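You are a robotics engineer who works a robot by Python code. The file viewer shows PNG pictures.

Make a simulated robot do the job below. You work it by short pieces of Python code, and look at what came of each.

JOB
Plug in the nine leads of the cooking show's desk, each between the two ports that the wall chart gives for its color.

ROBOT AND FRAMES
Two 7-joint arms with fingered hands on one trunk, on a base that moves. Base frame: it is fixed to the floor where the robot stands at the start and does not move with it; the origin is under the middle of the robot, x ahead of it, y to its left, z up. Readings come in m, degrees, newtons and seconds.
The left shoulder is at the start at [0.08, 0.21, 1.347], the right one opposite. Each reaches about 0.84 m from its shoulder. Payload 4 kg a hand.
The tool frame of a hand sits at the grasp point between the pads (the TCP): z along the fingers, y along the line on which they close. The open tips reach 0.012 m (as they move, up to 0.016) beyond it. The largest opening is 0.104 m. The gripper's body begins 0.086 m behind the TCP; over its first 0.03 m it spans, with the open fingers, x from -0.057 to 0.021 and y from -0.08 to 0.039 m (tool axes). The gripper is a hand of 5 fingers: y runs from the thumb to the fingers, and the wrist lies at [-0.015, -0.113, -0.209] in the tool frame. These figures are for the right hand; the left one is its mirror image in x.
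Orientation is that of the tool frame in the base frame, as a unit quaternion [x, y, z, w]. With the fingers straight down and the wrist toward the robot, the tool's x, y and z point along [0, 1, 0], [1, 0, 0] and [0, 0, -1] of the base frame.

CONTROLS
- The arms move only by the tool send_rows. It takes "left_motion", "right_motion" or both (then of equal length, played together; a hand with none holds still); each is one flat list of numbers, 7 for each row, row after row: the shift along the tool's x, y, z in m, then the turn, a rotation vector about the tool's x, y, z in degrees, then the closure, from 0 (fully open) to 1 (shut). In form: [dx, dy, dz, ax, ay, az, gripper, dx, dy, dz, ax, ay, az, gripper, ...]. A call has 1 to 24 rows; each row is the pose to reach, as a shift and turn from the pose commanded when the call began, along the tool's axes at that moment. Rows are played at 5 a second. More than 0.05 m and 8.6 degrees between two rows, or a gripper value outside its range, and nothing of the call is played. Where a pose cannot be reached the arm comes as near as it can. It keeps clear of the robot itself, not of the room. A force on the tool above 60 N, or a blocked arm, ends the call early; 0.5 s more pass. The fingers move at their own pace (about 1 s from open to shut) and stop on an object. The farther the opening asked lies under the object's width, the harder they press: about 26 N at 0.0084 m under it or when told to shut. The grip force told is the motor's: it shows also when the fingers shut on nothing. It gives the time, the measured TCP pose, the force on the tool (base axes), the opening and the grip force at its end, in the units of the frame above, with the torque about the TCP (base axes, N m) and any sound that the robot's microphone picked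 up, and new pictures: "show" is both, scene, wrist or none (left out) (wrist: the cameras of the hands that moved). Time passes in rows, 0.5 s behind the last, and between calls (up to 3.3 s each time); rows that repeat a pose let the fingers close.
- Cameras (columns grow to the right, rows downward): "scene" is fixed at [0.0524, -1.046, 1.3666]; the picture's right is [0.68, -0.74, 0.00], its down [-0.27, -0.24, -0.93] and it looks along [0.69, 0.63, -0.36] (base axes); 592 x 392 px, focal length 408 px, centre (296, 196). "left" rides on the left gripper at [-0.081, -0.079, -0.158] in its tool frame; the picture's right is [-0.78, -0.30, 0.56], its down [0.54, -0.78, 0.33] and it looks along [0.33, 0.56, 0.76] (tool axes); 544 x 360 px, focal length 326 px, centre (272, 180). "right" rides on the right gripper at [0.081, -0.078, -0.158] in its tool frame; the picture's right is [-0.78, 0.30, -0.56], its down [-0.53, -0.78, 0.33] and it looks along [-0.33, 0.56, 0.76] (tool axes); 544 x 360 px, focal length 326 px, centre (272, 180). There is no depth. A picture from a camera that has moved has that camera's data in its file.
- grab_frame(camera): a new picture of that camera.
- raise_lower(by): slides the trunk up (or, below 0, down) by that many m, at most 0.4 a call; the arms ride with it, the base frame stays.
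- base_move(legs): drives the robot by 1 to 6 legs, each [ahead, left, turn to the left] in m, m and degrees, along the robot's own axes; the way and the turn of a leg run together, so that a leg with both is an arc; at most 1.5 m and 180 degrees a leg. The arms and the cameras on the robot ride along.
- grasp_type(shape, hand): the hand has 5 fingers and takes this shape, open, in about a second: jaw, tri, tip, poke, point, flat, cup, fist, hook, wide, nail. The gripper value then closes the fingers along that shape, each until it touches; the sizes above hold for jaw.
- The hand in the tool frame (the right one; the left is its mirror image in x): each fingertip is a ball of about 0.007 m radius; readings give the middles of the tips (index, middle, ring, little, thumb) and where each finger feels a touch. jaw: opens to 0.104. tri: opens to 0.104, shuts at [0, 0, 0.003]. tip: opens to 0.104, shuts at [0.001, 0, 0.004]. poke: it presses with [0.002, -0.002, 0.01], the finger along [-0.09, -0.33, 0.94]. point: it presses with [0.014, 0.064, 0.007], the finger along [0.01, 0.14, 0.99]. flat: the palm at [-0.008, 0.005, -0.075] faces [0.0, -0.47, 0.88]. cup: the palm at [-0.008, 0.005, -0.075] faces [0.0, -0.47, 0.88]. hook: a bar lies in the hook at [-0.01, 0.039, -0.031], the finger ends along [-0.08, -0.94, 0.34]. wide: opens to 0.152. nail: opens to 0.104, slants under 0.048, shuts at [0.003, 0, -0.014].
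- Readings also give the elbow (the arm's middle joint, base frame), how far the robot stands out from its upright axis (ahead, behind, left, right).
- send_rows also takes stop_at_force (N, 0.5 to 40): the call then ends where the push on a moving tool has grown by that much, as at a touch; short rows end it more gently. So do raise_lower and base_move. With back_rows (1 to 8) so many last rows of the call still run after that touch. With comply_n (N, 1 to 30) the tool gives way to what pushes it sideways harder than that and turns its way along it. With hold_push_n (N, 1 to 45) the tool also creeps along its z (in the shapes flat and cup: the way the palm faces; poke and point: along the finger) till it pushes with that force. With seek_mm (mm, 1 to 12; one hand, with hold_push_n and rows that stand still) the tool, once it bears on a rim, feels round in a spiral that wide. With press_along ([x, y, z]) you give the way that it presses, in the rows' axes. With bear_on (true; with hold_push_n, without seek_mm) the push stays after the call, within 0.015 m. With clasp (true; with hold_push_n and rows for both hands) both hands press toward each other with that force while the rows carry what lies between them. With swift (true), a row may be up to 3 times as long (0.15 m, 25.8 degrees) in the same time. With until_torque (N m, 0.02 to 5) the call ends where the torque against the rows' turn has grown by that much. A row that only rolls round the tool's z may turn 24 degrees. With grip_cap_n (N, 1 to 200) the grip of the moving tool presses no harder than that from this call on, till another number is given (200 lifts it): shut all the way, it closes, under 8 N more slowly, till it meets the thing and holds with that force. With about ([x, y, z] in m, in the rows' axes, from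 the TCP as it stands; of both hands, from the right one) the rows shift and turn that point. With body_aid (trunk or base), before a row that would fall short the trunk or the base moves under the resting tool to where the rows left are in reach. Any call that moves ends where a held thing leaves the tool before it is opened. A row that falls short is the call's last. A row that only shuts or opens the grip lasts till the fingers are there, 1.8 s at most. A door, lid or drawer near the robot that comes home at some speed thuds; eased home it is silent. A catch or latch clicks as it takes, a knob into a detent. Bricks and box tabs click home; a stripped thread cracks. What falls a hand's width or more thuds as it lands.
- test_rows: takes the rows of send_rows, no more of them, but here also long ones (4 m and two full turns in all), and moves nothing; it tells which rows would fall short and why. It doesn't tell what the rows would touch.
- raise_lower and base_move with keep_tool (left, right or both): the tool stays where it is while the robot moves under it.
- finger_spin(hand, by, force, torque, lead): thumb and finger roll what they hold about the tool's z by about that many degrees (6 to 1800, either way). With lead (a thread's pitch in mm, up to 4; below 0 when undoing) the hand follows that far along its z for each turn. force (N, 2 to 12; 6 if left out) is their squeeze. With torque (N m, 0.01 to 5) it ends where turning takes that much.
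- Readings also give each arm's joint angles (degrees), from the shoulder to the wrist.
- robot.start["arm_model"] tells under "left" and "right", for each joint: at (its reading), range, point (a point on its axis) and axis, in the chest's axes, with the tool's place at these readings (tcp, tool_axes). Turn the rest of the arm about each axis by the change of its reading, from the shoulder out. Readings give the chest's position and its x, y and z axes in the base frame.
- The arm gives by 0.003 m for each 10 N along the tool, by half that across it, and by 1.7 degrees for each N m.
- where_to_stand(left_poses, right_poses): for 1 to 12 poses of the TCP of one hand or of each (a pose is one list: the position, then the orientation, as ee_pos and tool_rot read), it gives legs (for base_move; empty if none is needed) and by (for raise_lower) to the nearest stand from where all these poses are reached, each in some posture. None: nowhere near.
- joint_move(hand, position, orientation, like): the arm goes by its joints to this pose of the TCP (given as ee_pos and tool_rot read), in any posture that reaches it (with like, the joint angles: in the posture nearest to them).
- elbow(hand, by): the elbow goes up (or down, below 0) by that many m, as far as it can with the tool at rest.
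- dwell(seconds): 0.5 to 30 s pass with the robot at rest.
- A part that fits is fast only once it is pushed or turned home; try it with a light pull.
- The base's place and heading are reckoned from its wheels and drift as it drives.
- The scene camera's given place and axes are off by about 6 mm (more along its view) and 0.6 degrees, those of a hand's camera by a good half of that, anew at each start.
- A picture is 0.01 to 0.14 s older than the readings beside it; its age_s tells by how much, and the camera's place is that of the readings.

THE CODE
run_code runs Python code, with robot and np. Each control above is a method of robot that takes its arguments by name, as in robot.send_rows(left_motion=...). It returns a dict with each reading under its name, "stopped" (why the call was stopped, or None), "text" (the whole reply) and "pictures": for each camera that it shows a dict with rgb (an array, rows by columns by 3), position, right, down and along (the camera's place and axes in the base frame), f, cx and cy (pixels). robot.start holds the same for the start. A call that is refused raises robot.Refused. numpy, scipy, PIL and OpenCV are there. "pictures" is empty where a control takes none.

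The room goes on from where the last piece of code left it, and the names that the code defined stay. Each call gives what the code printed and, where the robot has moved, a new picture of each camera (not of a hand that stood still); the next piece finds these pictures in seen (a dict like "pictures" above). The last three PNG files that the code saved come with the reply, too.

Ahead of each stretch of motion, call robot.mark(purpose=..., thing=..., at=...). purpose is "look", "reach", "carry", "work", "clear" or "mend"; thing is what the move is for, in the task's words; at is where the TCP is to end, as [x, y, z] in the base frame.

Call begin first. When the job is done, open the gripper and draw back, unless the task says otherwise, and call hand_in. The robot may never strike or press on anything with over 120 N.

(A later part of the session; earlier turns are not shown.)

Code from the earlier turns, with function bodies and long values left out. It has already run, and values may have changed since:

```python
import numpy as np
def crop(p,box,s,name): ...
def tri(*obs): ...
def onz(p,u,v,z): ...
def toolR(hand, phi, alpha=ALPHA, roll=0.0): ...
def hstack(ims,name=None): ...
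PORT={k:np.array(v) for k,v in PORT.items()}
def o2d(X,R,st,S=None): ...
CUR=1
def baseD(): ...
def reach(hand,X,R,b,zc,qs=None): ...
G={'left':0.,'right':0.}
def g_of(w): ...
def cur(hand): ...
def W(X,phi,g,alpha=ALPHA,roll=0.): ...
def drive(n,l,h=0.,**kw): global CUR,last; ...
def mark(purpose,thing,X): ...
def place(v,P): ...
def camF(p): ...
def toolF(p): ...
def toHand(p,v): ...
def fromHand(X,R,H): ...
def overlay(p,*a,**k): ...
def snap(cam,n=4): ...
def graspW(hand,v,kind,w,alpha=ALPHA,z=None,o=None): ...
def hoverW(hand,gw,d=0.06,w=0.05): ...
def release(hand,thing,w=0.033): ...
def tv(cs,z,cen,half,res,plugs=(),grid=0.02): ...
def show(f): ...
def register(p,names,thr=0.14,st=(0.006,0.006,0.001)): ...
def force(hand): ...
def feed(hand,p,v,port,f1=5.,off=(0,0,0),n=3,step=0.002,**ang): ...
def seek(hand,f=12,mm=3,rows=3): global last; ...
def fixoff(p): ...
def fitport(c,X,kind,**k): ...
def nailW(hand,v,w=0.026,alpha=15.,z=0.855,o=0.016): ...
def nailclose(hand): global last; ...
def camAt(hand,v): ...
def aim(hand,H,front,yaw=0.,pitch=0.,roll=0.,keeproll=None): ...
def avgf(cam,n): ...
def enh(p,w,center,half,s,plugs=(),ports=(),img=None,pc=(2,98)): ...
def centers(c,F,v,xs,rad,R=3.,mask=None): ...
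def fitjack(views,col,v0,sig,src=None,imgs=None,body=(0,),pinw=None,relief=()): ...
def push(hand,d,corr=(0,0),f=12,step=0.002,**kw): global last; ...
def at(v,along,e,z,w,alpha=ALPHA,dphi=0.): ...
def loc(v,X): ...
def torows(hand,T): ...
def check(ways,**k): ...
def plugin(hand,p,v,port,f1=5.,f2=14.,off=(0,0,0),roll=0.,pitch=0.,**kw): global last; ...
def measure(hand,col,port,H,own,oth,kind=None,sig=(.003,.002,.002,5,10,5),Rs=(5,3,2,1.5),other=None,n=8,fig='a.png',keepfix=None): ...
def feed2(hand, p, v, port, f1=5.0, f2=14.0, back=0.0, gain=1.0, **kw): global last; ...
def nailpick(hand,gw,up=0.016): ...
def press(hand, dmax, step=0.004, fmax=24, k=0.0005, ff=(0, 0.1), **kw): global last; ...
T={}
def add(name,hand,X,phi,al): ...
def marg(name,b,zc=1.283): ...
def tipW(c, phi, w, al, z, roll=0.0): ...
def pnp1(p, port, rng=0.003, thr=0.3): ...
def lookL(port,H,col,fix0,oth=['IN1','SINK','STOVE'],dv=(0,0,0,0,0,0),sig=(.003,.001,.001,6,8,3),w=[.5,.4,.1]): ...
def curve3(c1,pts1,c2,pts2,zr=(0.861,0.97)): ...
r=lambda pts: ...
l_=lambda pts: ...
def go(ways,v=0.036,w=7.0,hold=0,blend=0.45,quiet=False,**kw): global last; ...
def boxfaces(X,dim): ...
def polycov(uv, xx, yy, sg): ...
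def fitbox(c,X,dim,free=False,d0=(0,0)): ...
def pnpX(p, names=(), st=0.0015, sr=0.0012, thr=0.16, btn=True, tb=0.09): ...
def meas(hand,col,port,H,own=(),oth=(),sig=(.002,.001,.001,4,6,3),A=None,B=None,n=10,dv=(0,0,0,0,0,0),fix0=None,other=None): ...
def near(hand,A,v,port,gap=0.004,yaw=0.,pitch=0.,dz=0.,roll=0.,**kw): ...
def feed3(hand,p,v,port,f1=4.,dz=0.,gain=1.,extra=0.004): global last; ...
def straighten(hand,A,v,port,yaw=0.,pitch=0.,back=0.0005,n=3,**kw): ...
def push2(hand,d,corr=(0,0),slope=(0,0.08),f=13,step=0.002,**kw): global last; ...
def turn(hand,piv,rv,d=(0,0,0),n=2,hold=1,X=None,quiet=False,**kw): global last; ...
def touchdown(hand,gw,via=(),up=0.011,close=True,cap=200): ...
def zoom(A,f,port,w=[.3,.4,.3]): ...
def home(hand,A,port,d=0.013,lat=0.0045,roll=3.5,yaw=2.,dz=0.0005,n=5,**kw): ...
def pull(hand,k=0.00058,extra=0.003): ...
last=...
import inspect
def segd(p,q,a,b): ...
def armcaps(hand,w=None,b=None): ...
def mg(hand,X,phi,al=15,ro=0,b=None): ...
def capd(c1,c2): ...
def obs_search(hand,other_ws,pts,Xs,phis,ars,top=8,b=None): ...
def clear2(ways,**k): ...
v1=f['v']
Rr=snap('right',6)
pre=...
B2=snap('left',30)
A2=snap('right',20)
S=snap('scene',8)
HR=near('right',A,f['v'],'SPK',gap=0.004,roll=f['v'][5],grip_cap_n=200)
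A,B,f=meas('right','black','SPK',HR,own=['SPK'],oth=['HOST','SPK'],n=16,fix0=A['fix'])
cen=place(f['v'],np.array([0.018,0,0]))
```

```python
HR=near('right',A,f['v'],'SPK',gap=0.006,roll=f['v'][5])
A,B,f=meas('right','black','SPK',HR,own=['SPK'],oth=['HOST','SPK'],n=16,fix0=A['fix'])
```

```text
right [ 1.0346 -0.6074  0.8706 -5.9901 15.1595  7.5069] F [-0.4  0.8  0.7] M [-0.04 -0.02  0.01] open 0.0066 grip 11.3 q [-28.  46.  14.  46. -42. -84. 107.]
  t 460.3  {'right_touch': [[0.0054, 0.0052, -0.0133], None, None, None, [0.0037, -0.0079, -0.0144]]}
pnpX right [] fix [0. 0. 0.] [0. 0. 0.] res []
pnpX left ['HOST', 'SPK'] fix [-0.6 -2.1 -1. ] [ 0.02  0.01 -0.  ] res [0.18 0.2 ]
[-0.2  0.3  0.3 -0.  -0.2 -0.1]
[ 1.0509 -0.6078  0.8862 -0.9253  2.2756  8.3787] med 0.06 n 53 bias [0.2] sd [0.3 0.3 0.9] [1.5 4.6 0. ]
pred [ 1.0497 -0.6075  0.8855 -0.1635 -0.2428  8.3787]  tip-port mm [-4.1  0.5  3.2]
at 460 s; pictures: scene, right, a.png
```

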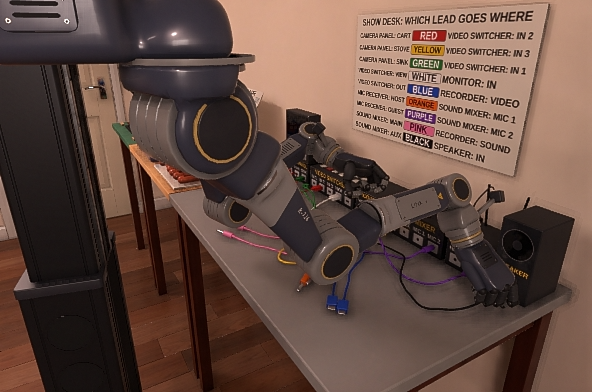

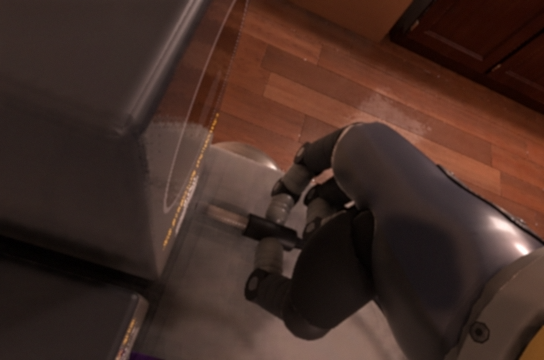

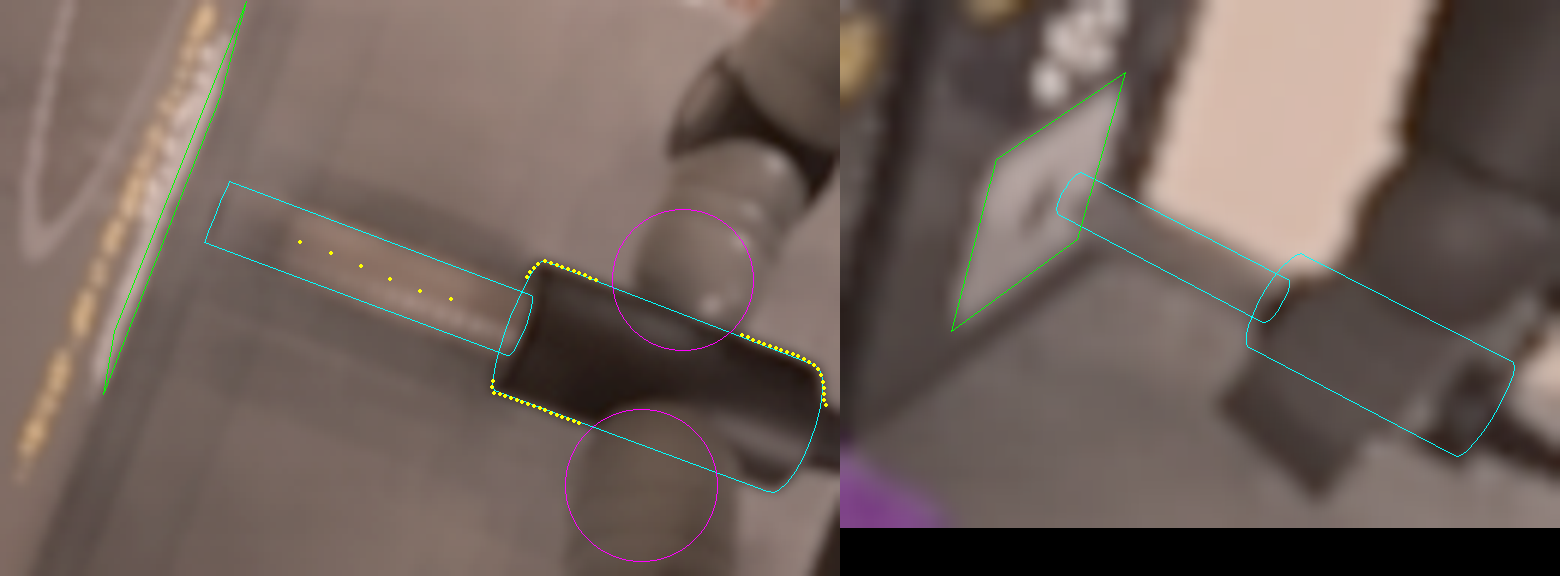

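```python
B2=snap('left',40);B2['fix']=B['fix']
vp=fromHand(*toolF(A),HR);cen=place(f['v'],np.array([0.02,0,0]))
hstack([enh(B2,(1,1,1),cen,(22,16),16,pc=(5,80)),enh(B2,(1,1,1),cen,(22,16),16,[('j',vp)],pc=(5,80))],'a.png')
hstack([enh(B2,(1,-0.3,-0.9),cen,(22,16),16,pc=(3,80)),enh(B2,(1,-0.3,-0.9),cen,(22,16),16,[('j',vp)],pc=(3,80))],'b.png')
print(np.round((place(vp,np.array([0.03,0,0]))-PORT['SPK'])*1e3,1))
```

```text
[-5.3  1.2  1.2]
at 460 s; pictures: a.png, b.png
```

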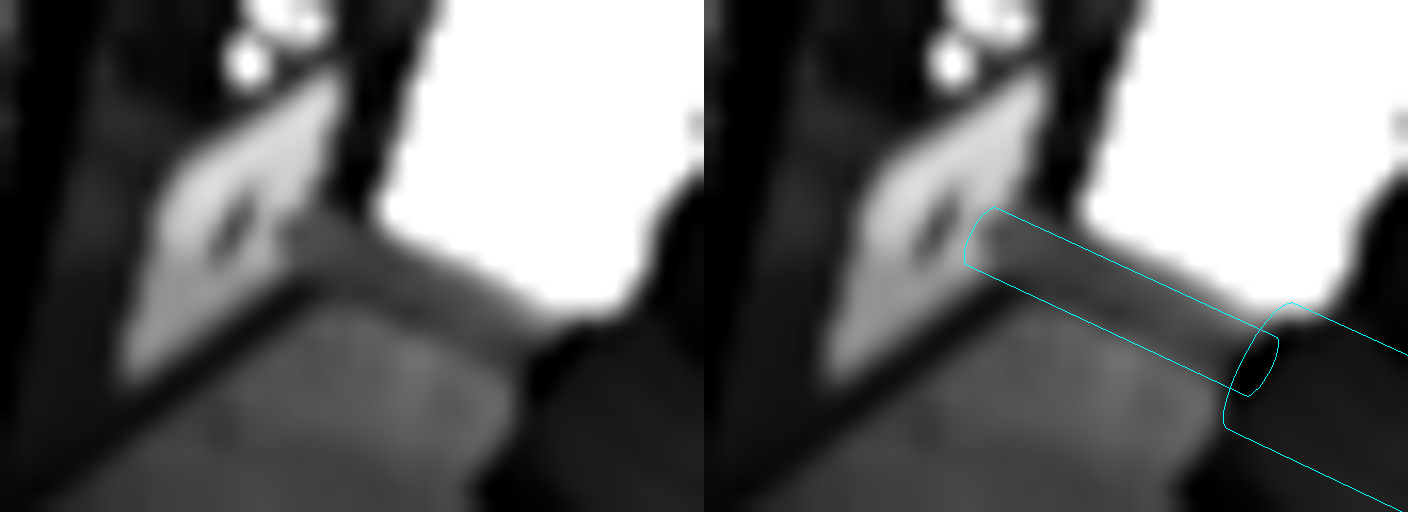

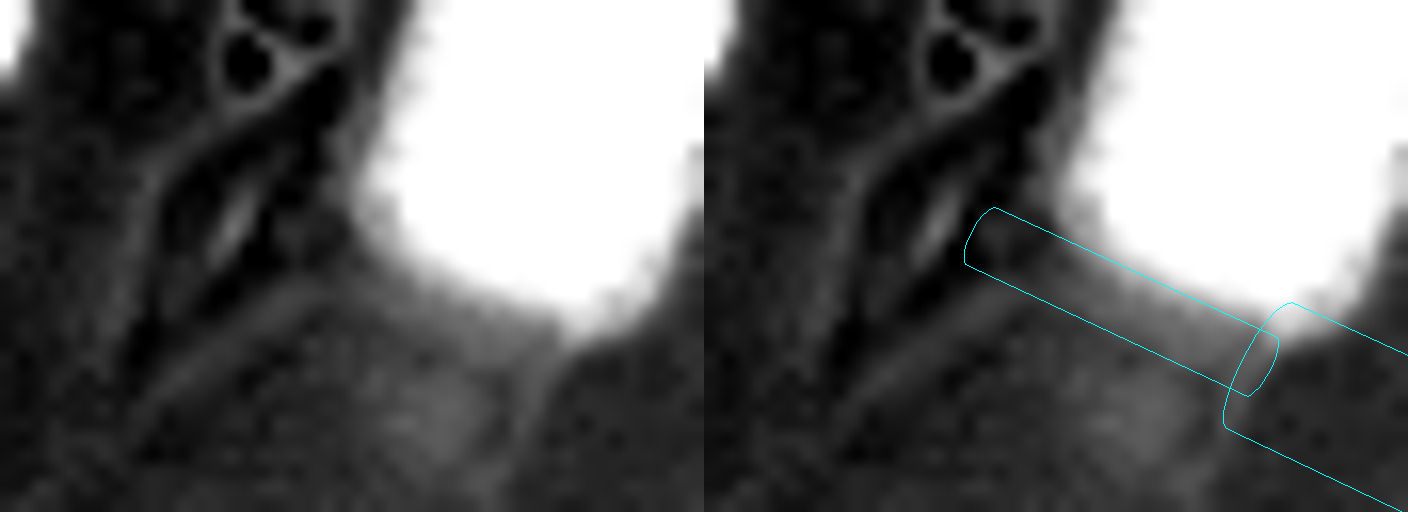

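```python
HR=feed3('right',A,vp,'SPK',f1=4,gain=0.8)
A,B,f=meas('right','black','SPK',HR,own=[],oth=['HOST'],n=10,fix0=A['fix'])
```

```text
right [ 1.0468 -0.6072  0.8689 -5.8617 15.0137  7.6943] F [-0.2  3.   0.2] M [-0.03  0.01  0.12] open 0.0063 grip 25.8 q [-26.  49.  13.  40. -42. -81. 108.]
  t 462.5 stopped in row 8 (right hand): the force on the tool changed by as much as was asked; the commanded pose now lies on the row's line, as far along as the tool got {'right_touch': [[0.0032, 0.0043, -0.0134], None, None, None, [0.0037, -0.0084, -0.0126]]}
pnpX right [] fix [0. 0. 0.] [0. 0. 0.] res []
pnpX left ['HOST'] fix [-1.3 -0.8  0.1] [-0.01  0.01 -0.02] res [0.03]
[ 0.7  0.9 -0.4 -0.1 -0.7  0.4  0.  -0.2 -0.2]
[ 1.0614 -0.6093  0.8836 -0.3969 -0.8663  8.3787] med 0.2 n 60 bias [0.24] sd [0.3 0.3 0.9] [0.7 1.5 0. ]
pred [ 1.0626 -0.6093  0.8837 -0.0882 -0.2018  8.3787]  tip-port mm [ 6.4 -0.8 -1. ]
at 463 s; pictures: scene, right, a.png
```

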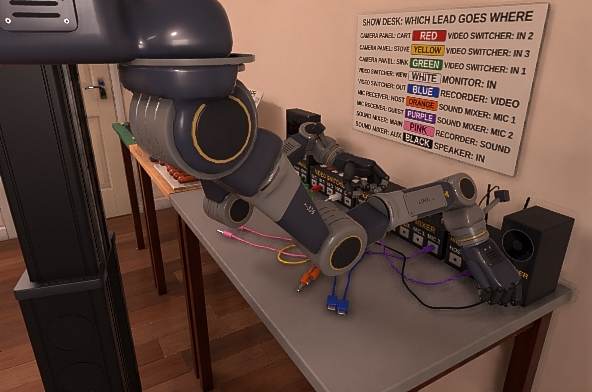

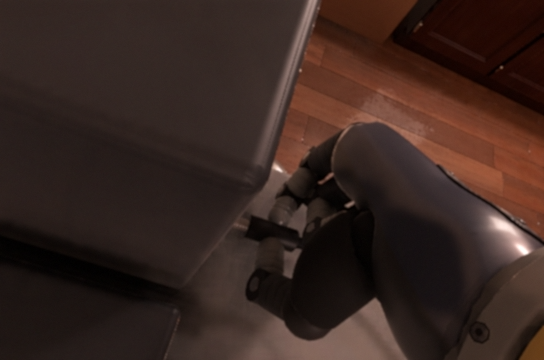

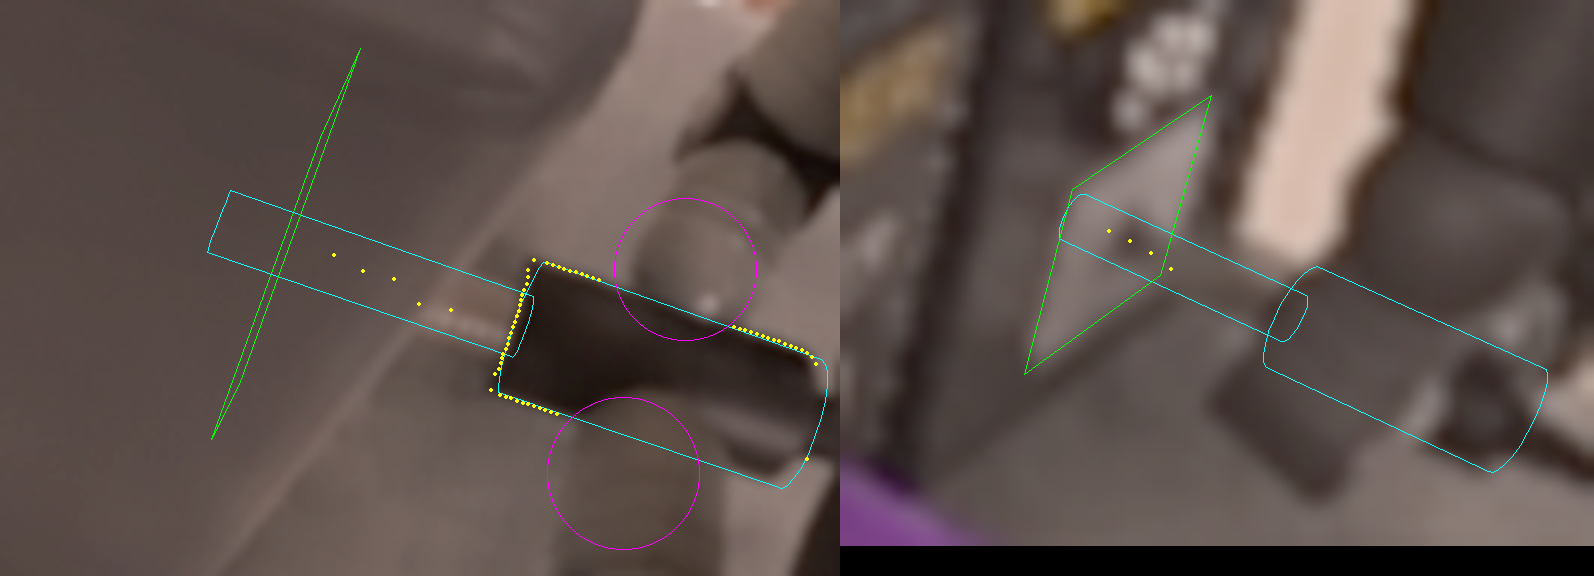

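```python
h=press('right',0.034,step=0.004,fmax=21)
B3=snap('left',10);B3['fix']=B['fix'];overlay(B3,[],center=PORT['SPK']-[0.015,0,0],half=(36,26),s=12,gamma=0.55,ports=['SPK']).save('a.png')
```

```text
s 4 corr [1.5 0.5] went [ 2.6  0.6 -1.4] F [-5.7  2.5  0.5] M [-0.05 -0.11  0.05] 0.0063 None None
  s 8 corr [1.3 0.6] went [ 6.   0.9 -0.5] F [-9.3  2.   0.8] M [-0.01 -0.13 -0.01] 0.0063 None None
  s 12 corr [1.  0.8] went [10.   2.2  0.7] F [-9.   0.2  2.4] M [ 0.   -0.08  0.02] 0.0063 None None
  s 16 corr [0.1 1.6] went [12.1  1.1  1.1] F [-11.1   1.1   1.4] M [-0.03 -0.12  0.01] 0.0063 None None
  s 20 corr [0.6 1.1] went [18.8  2.5  2.5] F [-8.9  0.7 -0.6] M [-0.01 -0.09  0.03] 0.006 None None
  s 24 corr [0.3 0.1] went [20.4  1.5  2.4] F [-8.6  0.9 -1.1] M [-0.03 -0.1   0.03] 0.0059 None None
  s 28 corr [ 0.4 -0.2] went [23.1  2.3  1.9] F [-11.8   0.2  -1.1] M [ 0.01 -0.14  0.02] 0.0059 snap None
at 467 s; pictures: scene, right, a.png
```

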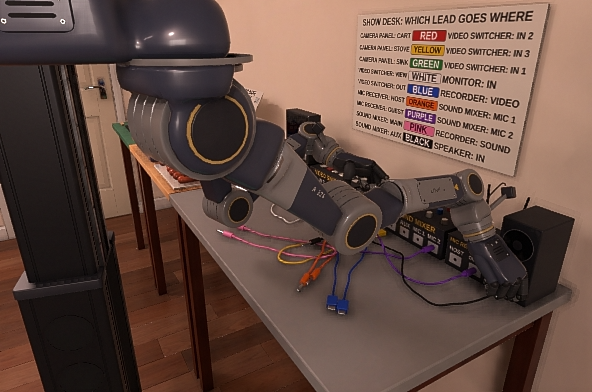

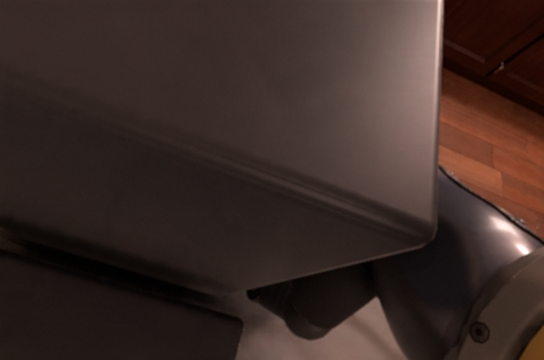

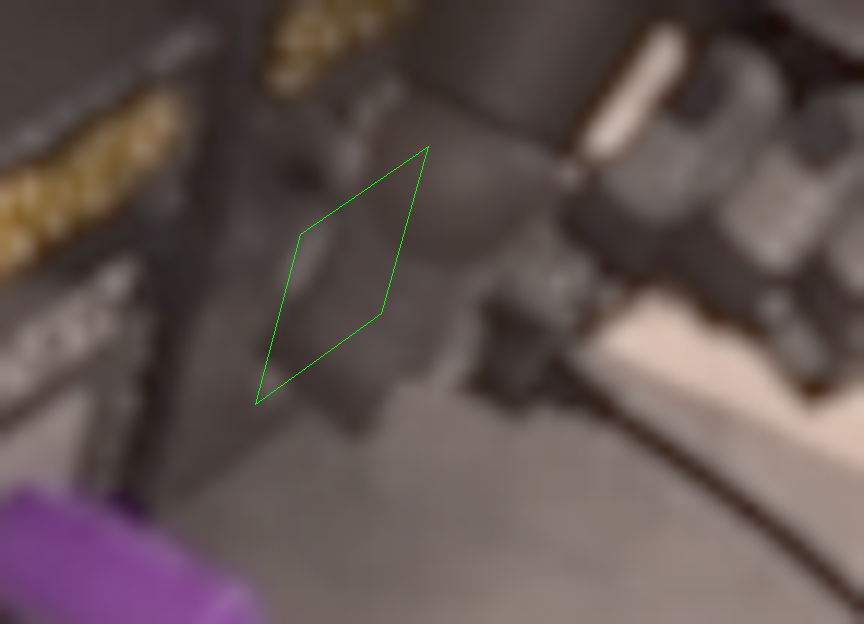

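```python
ok=pull('right');print(ok)
if not last.get('heard'): release('right','black lead plug in SPEAKER IN',0.026)
T['blk2R']=('right',np.array([0.875,-0.185,0.855]),toolR('right',155,15))
T['IN1_L']=T['IN1_L'];keys=['blk2R','AUX_R','MAIN_R','SOUND_R','MIC1_R','HOST_R','pnkR','orgR','orgL','bluL','yelL','VIDEO_L','OUT_L','IN3_L','IN1_L','STOVE_L']
print(keys)
for b in ((0.452,-0.36,-13.8),(0.46,-0.30,10),(0.46,-0.25,0),(0.46,-0.25,10),(0.46,-0.2,0),(0.46,-0.2,8),(0.46,-0.15,0),(0.46,-0.15,-8),(0.46,-0.10,-8),(0.46,-0.05,-15)):
    print(b,[marg(k,b)[0] for k in keys])
```

```text
pull from -11.8 to [ 2.  -1.7 -2.5] moved mm -1.8 None
True
['blk2R', 'AUX_R', 'MAIN_R', 'SOUND_R', 'MIC1_R', 'HOST_R', 'pnkR', 'orgR', 'orgL', 'bluL', 'yelL', 'VIDEO_L', 'OUT_L', 'IN3_L', 'IN1_L', 'STOVE_L']
(0.452, -0.36, -13.8) [42, -374, -384, -530, -306, -66, 48, 21, 33, 43, 32, 40, 46, 55, 63, 50]
(0.46, -0.3, 10) [41, 23, 15, -142, 24, 27, 40, -3, 42, 53, 30, 39, 43, 50, 55, 45]
(0.46, -0.25, 0) [39, 26, 6, -148, 27, 31, 44, 9, 47, 56, 31, 35, 39, 45, 53, 61]
(0.46, -0.25, 10) [35, 24, 23, 0, 25, 30, 43, -41, 47, 58, 11, 37, 41, 46, 54, 51]
(0.46, -0.2, 0) [33, 27, 26, -69, 28, 34, 47, 9, 50, 61, 12, 33, 36, 41, 49, 64]
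(0.46, -0.2, 8) [30, 25, 24, 22, 27, 34, 43, -38, 50, 58, -167, 31, 38, 43, 50, 58]
(0.46, -0.15, 0) [28, 28, 27, 20, 31, 38, 39, 11, 53, 57, -195, 32, 34, 39, 45, 59]
(0.46, -0.15, -8) [31, 31, 21, -71, 32, 39, 42, 16, 52, 62, 4, 31, 33, 37, 44, 59]
(0.46, -0.1, -8) [26, 32, 31, 15, 35, 42, 36, 16, 55, 51, -145, 29, 32, 35, 40, 54]
(0.46, -0.05, -15) [25, 29, 24, 9, 31, 27, 33, 15, 57, 44, -223, 26, 30, 32, 36, 49]
at 469 s; pictures: scene, right
```

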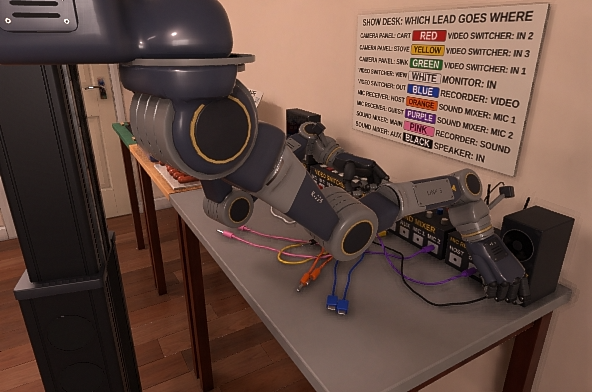

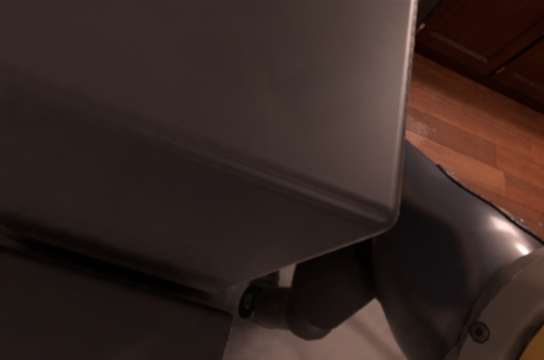

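```python
c=cur('right');g=G['right']
wr=[c+[-0.012,0,0.03,0,0,0,0],W([0.99,-0.60,0.98],10,g,18),W([0.90,-0.55,1.01],65,g,18),W([0.836,-0.475,1.0],116,g_of(0.034),15)]
if check({'right':wr}):
    clear2({'right':wr})
    go({'right':wr})
    L=snap('left',10);overlay(L,[],center=PORT['SPK']-[0.015,0,0],half=(36,26),s=12,gamma=0.55,ports=['SPK']).save('a.png')
    if not last.get('heard') and not last['stopped']:
        mark('reach','second black lead plug',[0.875,-0.185,0.86])
        drive(0.46,-0.25,0.)
        L=snap('left',10);Rr=snap('right',10);S=snap('scene',8)
```

```text
21 rows: ['every row is in reach']
arm-arm clearance cm [15, 15, 16, 18, 19, 21, 22, 22, 22, 21, 21, 20, 20, 19, 19, 18, 18, 17, 17, 16, 16]
right [  0.8337  -0.477    0.9995 115.9281  15.0582  -0.2425] F [-0.1  0.1  0.3] M [0.03 0.03 0.01] open 0.0327 grip 0.1 q [ -18.   17.    6.  114.   26. -100.  -11.]
  t 473.6  
base [ 0.4584 -0.2514 -0.3119] None
at 475 s; pictures: scene, right, left, a.png
```

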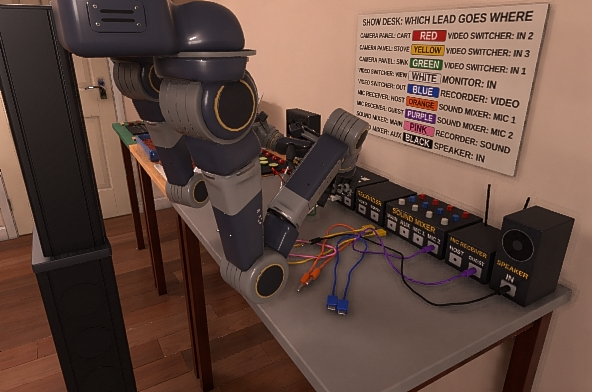

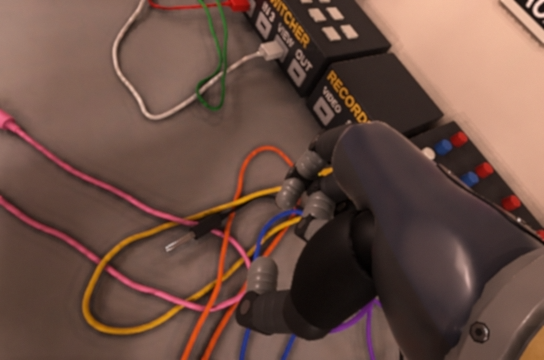

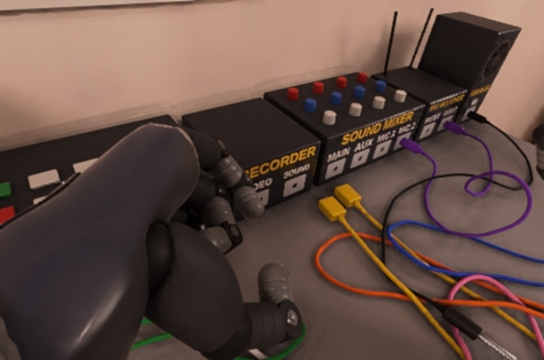

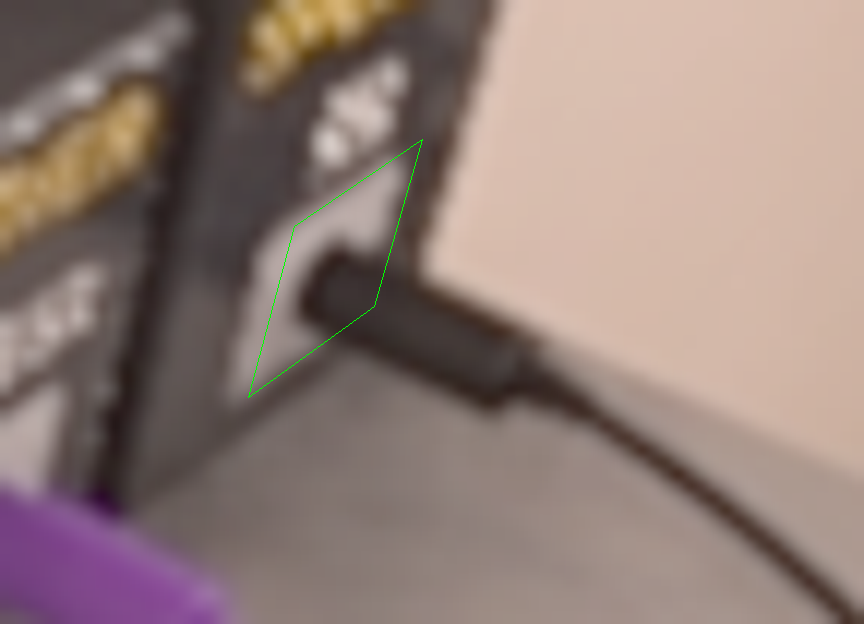

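```python
register(L,['SOUND','MAIN','AUX','MIC1','HOST'],thr=0.2)
pnpX(Rr,['OUT','VIDEO','IN3'],thr=0.2)
print(np.round(o2d(np.array(last['right_elbow']),None,CUR)[0],3),np.round(cur('right'),3),np.round(cur('left'),3))
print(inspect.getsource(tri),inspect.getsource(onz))
crop(np.clip(255*(Rr['rgb']/255.)**0.6,0,255).astype(np.uint8),(140,180,280,280),8,'a.png')
crop(np.clip(255*(L['rgb']/255.)**0.6,0,255).astype(np.uint8),(404,260,544,360),8,'b.png')
```

```text
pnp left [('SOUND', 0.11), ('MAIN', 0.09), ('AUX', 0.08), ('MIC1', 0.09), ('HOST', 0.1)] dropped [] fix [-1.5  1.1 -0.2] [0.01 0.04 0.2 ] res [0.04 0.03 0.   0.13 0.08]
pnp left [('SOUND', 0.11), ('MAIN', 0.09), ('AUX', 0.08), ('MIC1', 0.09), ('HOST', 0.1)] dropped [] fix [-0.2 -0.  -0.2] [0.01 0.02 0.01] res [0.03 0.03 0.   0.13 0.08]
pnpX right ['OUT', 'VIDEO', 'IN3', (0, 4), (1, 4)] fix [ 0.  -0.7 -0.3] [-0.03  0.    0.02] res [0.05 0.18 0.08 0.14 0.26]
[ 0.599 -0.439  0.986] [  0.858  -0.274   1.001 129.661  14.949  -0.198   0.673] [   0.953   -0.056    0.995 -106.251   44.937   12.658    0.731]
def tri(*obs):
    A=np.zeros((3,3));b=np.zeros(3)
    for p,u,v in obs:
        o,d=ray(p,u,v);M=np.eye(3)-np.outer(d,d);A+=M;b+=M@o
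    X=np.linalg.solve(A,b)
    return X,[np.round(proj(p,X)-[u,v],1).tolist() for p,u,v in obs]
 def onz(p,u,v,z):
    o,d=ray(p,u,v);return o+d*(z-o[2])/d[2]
at 475 s; pictures: a.png, b.png
```

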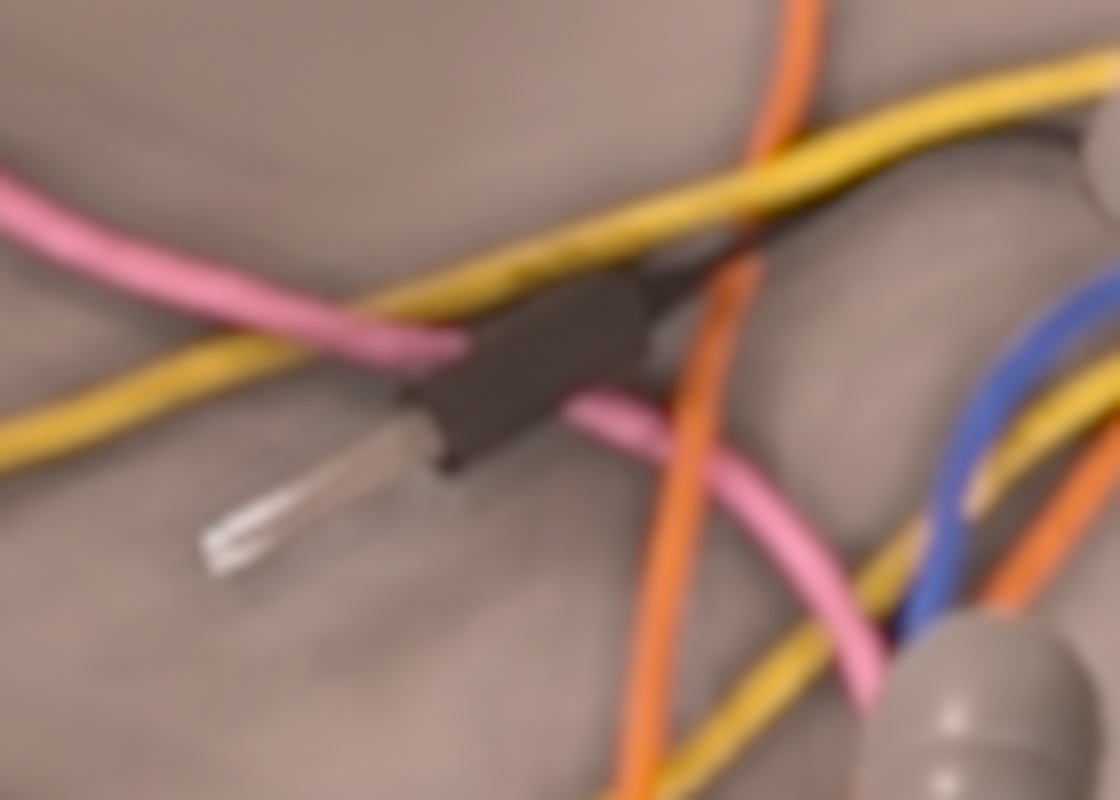

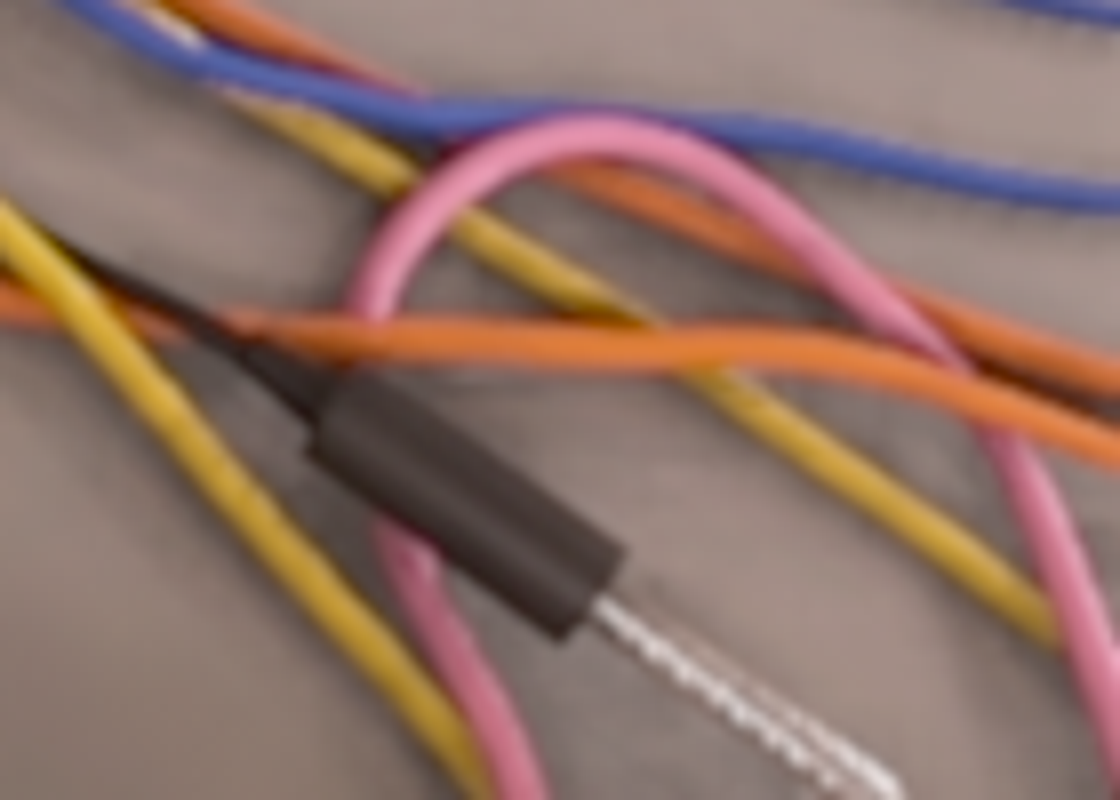

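```python
cR,cL=camF(Rr),camF(L)
Fr,e=tri((cR,140+428/8-.5,180+430/8-.5),(cL,404+595/8-.5,260+598/8-.5));print(Fr,e)
Bk,e=tri((cR,140+635/8-.5,180+308/8-.5),(cL,404+335/8-.5,260+405/8-.5));print(Bk,e)
d=Fr-Bk;v2=np.array([*Fr,np.degrees(np.arctan2(d[1],d[0])),np.degrees(np.arcsin(d[2]/np.linalg.norm(d))),0]);print(v2)
f=fitjack([Rr,L],'black',v2,[.002,.002,.002,5,5,.01],body=(0,1));show(f);v2=f['v']
hstack([overlay(Rr,[('j',v2)],center=v2[:3],half=(55,45),s=7,gamma=0.6),overlay(L,[('j',v2)],center=v2[:3],half=(55,45),s=7,gamma=0.6)],'a.png')
tv([cR,cL],0.868,(0.875,-0.22),0.1,0.00025,plugs=[('j',v2)]).save('b.png')
```

```text
[ 0.8548 -0.2202  0.8736] [[0.5, -0.1], [0.4, 0.6]]
[ 0.8846 -0.2163  0.8735] [[-0.1, 0.0], [-0.1, -0.1]]
[   0.8548   -0.2202    0.8736 -172.5391    0.0808    0.    ]
[   0.8551   -0.2204    0.8727 -172.2961   -0.4287    0.    ] med 0.21 n 131 bias [0.27 0.14] sd [0.2 0.3 0.3] [0.7 0.9 0. ]
at 475 s; pictures: a.png, b.png
```

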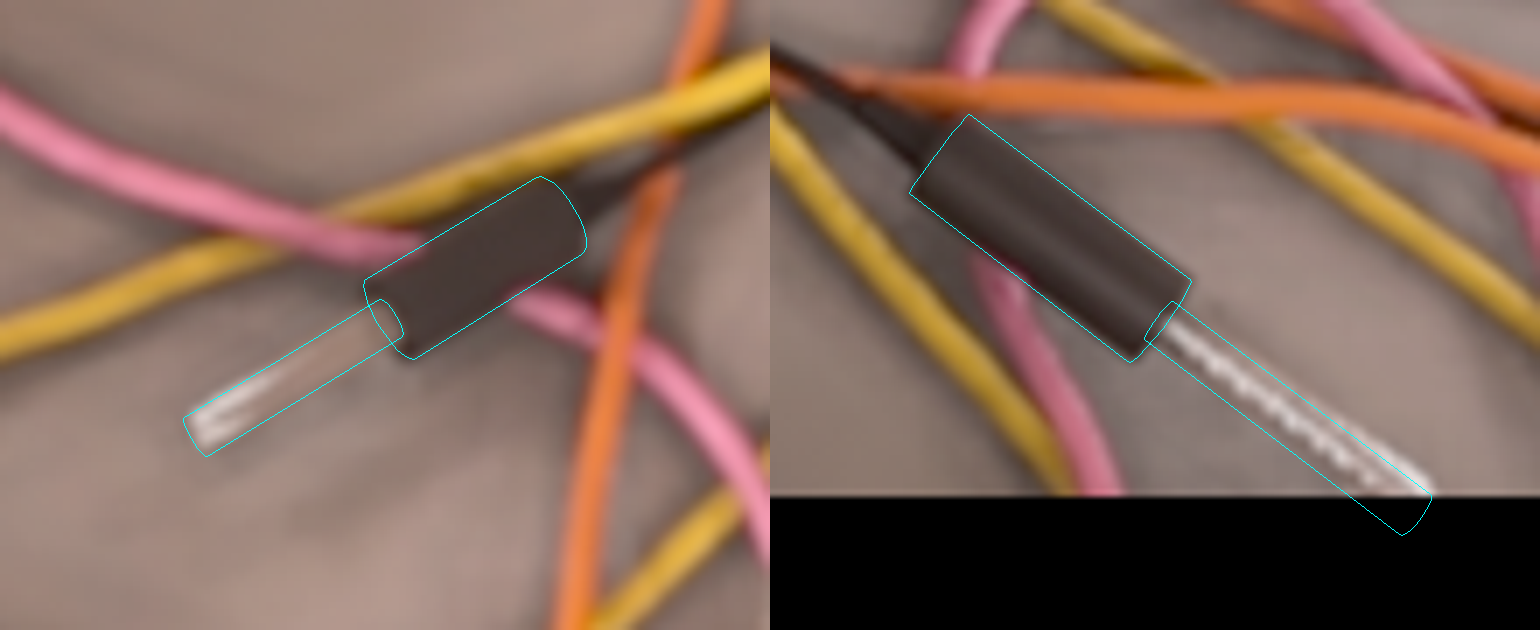

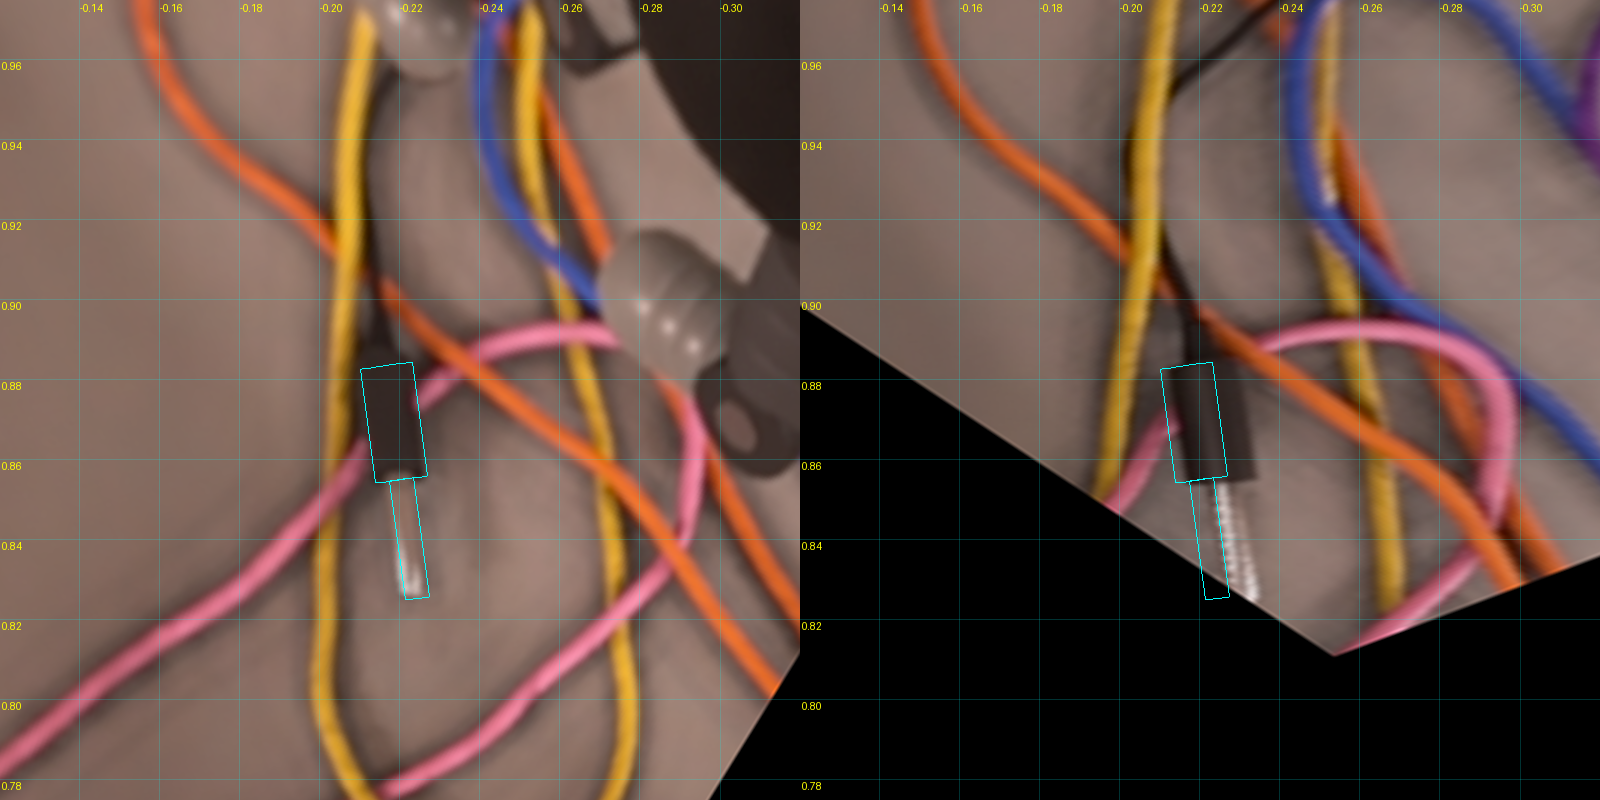

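```python
for ro in (0,8):
    q,e,m,el=reach('right',[0.872,-0.218,0.861],toolR('right',188,15,ro),baseD(),1.283);print(ro,e,m,np.round(el,2),np.round(q))
crop(np.clip(255*(L['rgb']/255.)**0.6,0,255).astype(np.uint8),(370,100,544,260),6,'a.png')
crop(np.clip(255*(S['rgb']/255.)**0.7,0,255).astype(np.uint8),(340,200,520,320),7,'b.png')
```

```text
0 2.515597602122208e-16 25.215540893395385 [ 0.7  -0.47  1.03] [  0.  36. -35.  61.  59. -90. -63.]
8 2.4277460609588395e-16 24.144170873361702 [ 0.71 -0.47  1.04] [ -2.  38. -37.  61.  54. -91. -57.]
at 475 s; pictures: a.png, b.png
```

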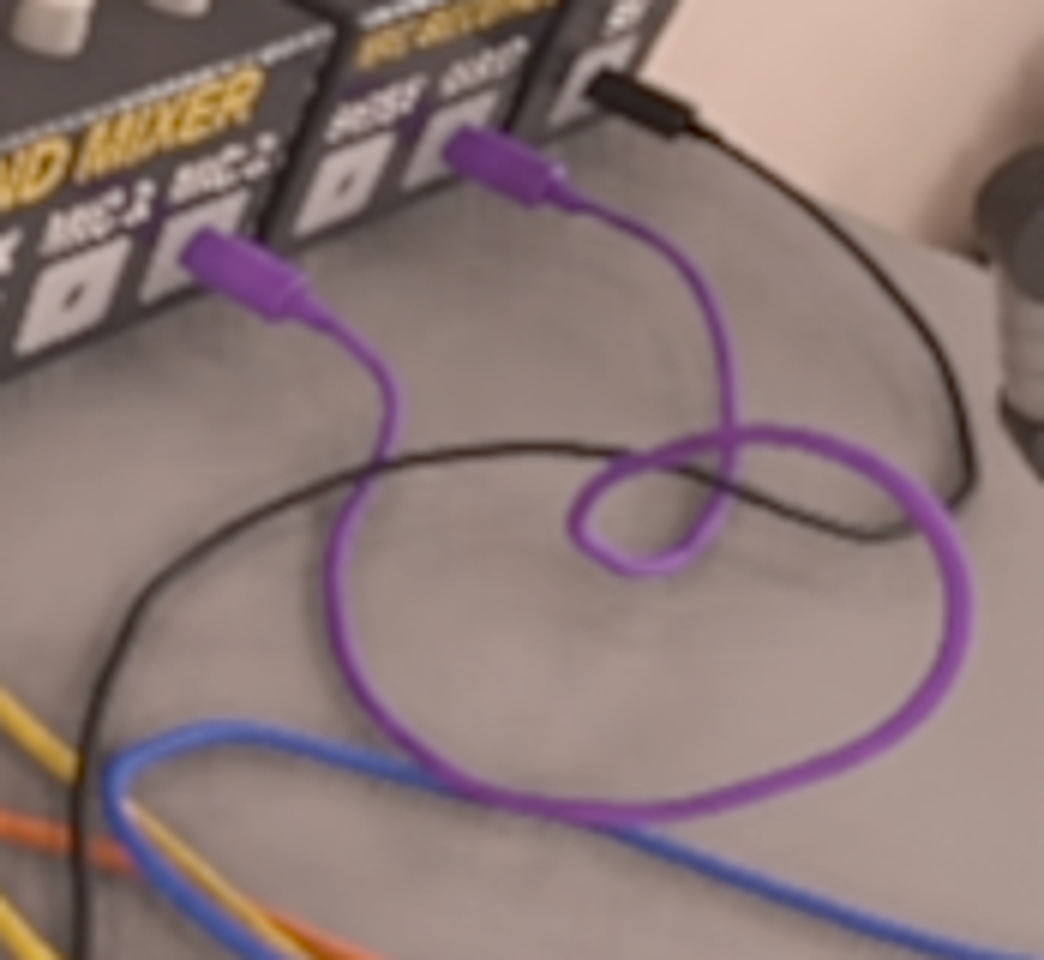

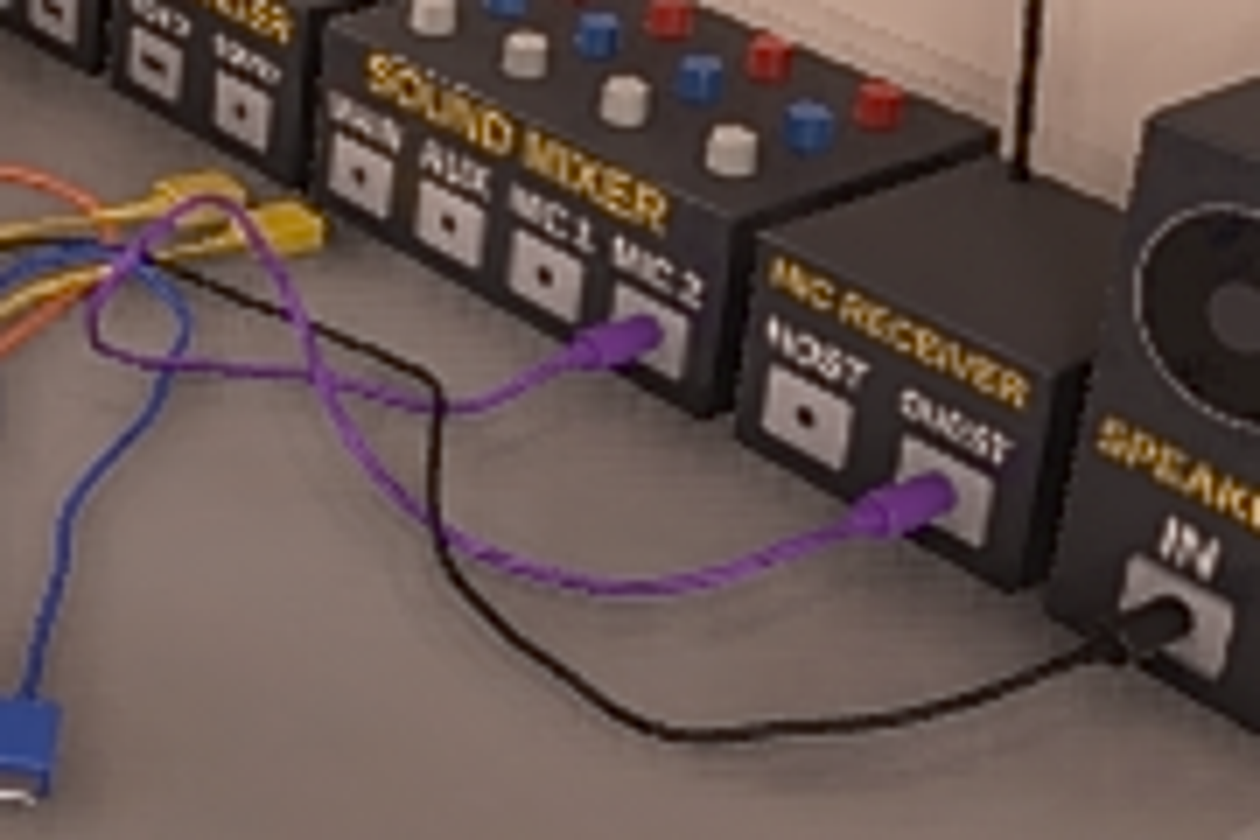

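```python
p1=[(370+x/6-.5,100+y/6-.5) for x,y in [(335,600),(400,740),(560,812),(760,790),(900,730),(962,600),(900,485),(780,433),(650,460),(575,520),(650,572),(730,450)]]
p2=[(340+x/7-.5,200+y/7-.5) for x,y in [(570,355),(480,408),(400,398),(310,378),(170,367),(105,350),(93,310),(130,260),(175,215),(210,200),(245,215),(285,290),(320,380),(370,470),(440,535),(540,577),(640,590),(750,570),(850,525)]]
curve3(cL,p1,camF(S),p2,zr=(0.861,1.0))
```

```text
(425.3333333333333, 199.5) [[0.991, -0.346, 0.865], [0.971, -0.289, 0.908]]
(436.1666666666667, 222.83333333333331) [[0.958, -0.322, 0.864], [0.949, -0.288, 0.891]]
(462.8333333333333, 234.83333333333334) [[0.926, -0.317, 0.876], [0.924, -0.304, 0.886]]
(496.1666666666667, 231.16666666666666) [[0.905, -0.333, 0.894]]
(519.5, 221.16666666666669) [[0.896, -0.359, 0.903], [0.895, -0.341, 0.915]]
(529.8333333333334, 199.5) [[0.905, -0.394, 0.913], [0.9, -0.351, 0.936]]
(519.5, 180.33333333333331) [[0.937, -0.479, 0.883], [0.928, -0.419, 0.914], [0.927, -0.41, 0.919], [0.918, -0.353, 0.948]]
(499.5, 171.66666666666669) [[0.967, -0.496, 0.871], [0.953, -0.429, 0.906], [0.94, -0.363, 0.941], [0.939, -0.356, 0.945]]
(477.8333333333333, 176.16666666666669) [[0.969, -0.414, 0.894], [0.953, -0.35, 0.93], [0.951, -0.34, 0.936]]
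(465.3333333333333, 186.16666666666669) [[0.969, -0.391, 0.886], [0.962, -0.362, 0.903], [0.951, -0.321, 0.929]]
(477.8333333333333, 194.83333333333331) [[0.958, -0.421, 0.866], [0.955, -0.406, 0.875], [0.949, -0.38, 0.891], [0.937, -0.323, 0.927]]
(491.1666666666667, 174.5) [[0.972, -0.488, 0.865], [0.958, -0.421, 0.901], [0.945, -0.362, 0.934], [0.942, -0.347, 0.942]]
at 475 s; pictures: none, as the robot has not moved
```

```python
v2[3]=v2[3]%360
gw=nailW('right',v2,0.024,o=0.016,z=0.8585);hv=hoverW('right',gw,0.045,0.024);print(np.round(gw,4),np.round(hv,3))
wr=[W([0.855,-0.245,0.965],165,g_of(0.03),15),hv]
if check({'right':wr+[gw]}):
    clear2({'right':wr+[gw]})
    go({'right':wr})
    Rr=snap('right',8);L=snap('left',8)
    f=fitjack([Rr,L],'black',v2,[.002,.002,.0006,3,2,.01],body=(0,));show(f)
    hstack([overlay(Rr,[('j',f['v'])],center=v2[:3],half=(90,70),s=5,gamma=0.6),overlay(L,[('j',f['v'])],center=v2[:3],half=(65,50),s=7,gamma=0.6)],'a.png')
    print(np.round(o2d(np.array(last['right_elbow']),None,CUR)[0],3))
```

```text
[  0.8692  -0.218    0.8585 187.7039  15.       0.       0.7692] [  0.863  -0.237   0.899 187.704  15.      0.      0.769]
12 rows: ['every row is in reach']
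arm-arm clearance cm [16, 16, 15, 15, 14, 14, 13, 12, 12, 11, 11, 11]
right [  0.8619  -0.2369   0.8985 187.7479  14.7744  -0.1265] F [-1.1 -0.  -0.9] M [0.02 0.02 0.  ] open 0.0248 grip 0.1 q [ -15.   31.   -2.   72.   42. -105.  -65.]
  t 478.0  
[  0.8544  -0.2205   0.8721 185.0566  -1.6818   0.    ] med 0.22 n 93 bias [-0.24] sd [0.2 0.2 0.4] [0.5 0.8 0. ]
[ 0.668 -0.428  1.014]
at 478 s; pictures: scene, right, a.png
```

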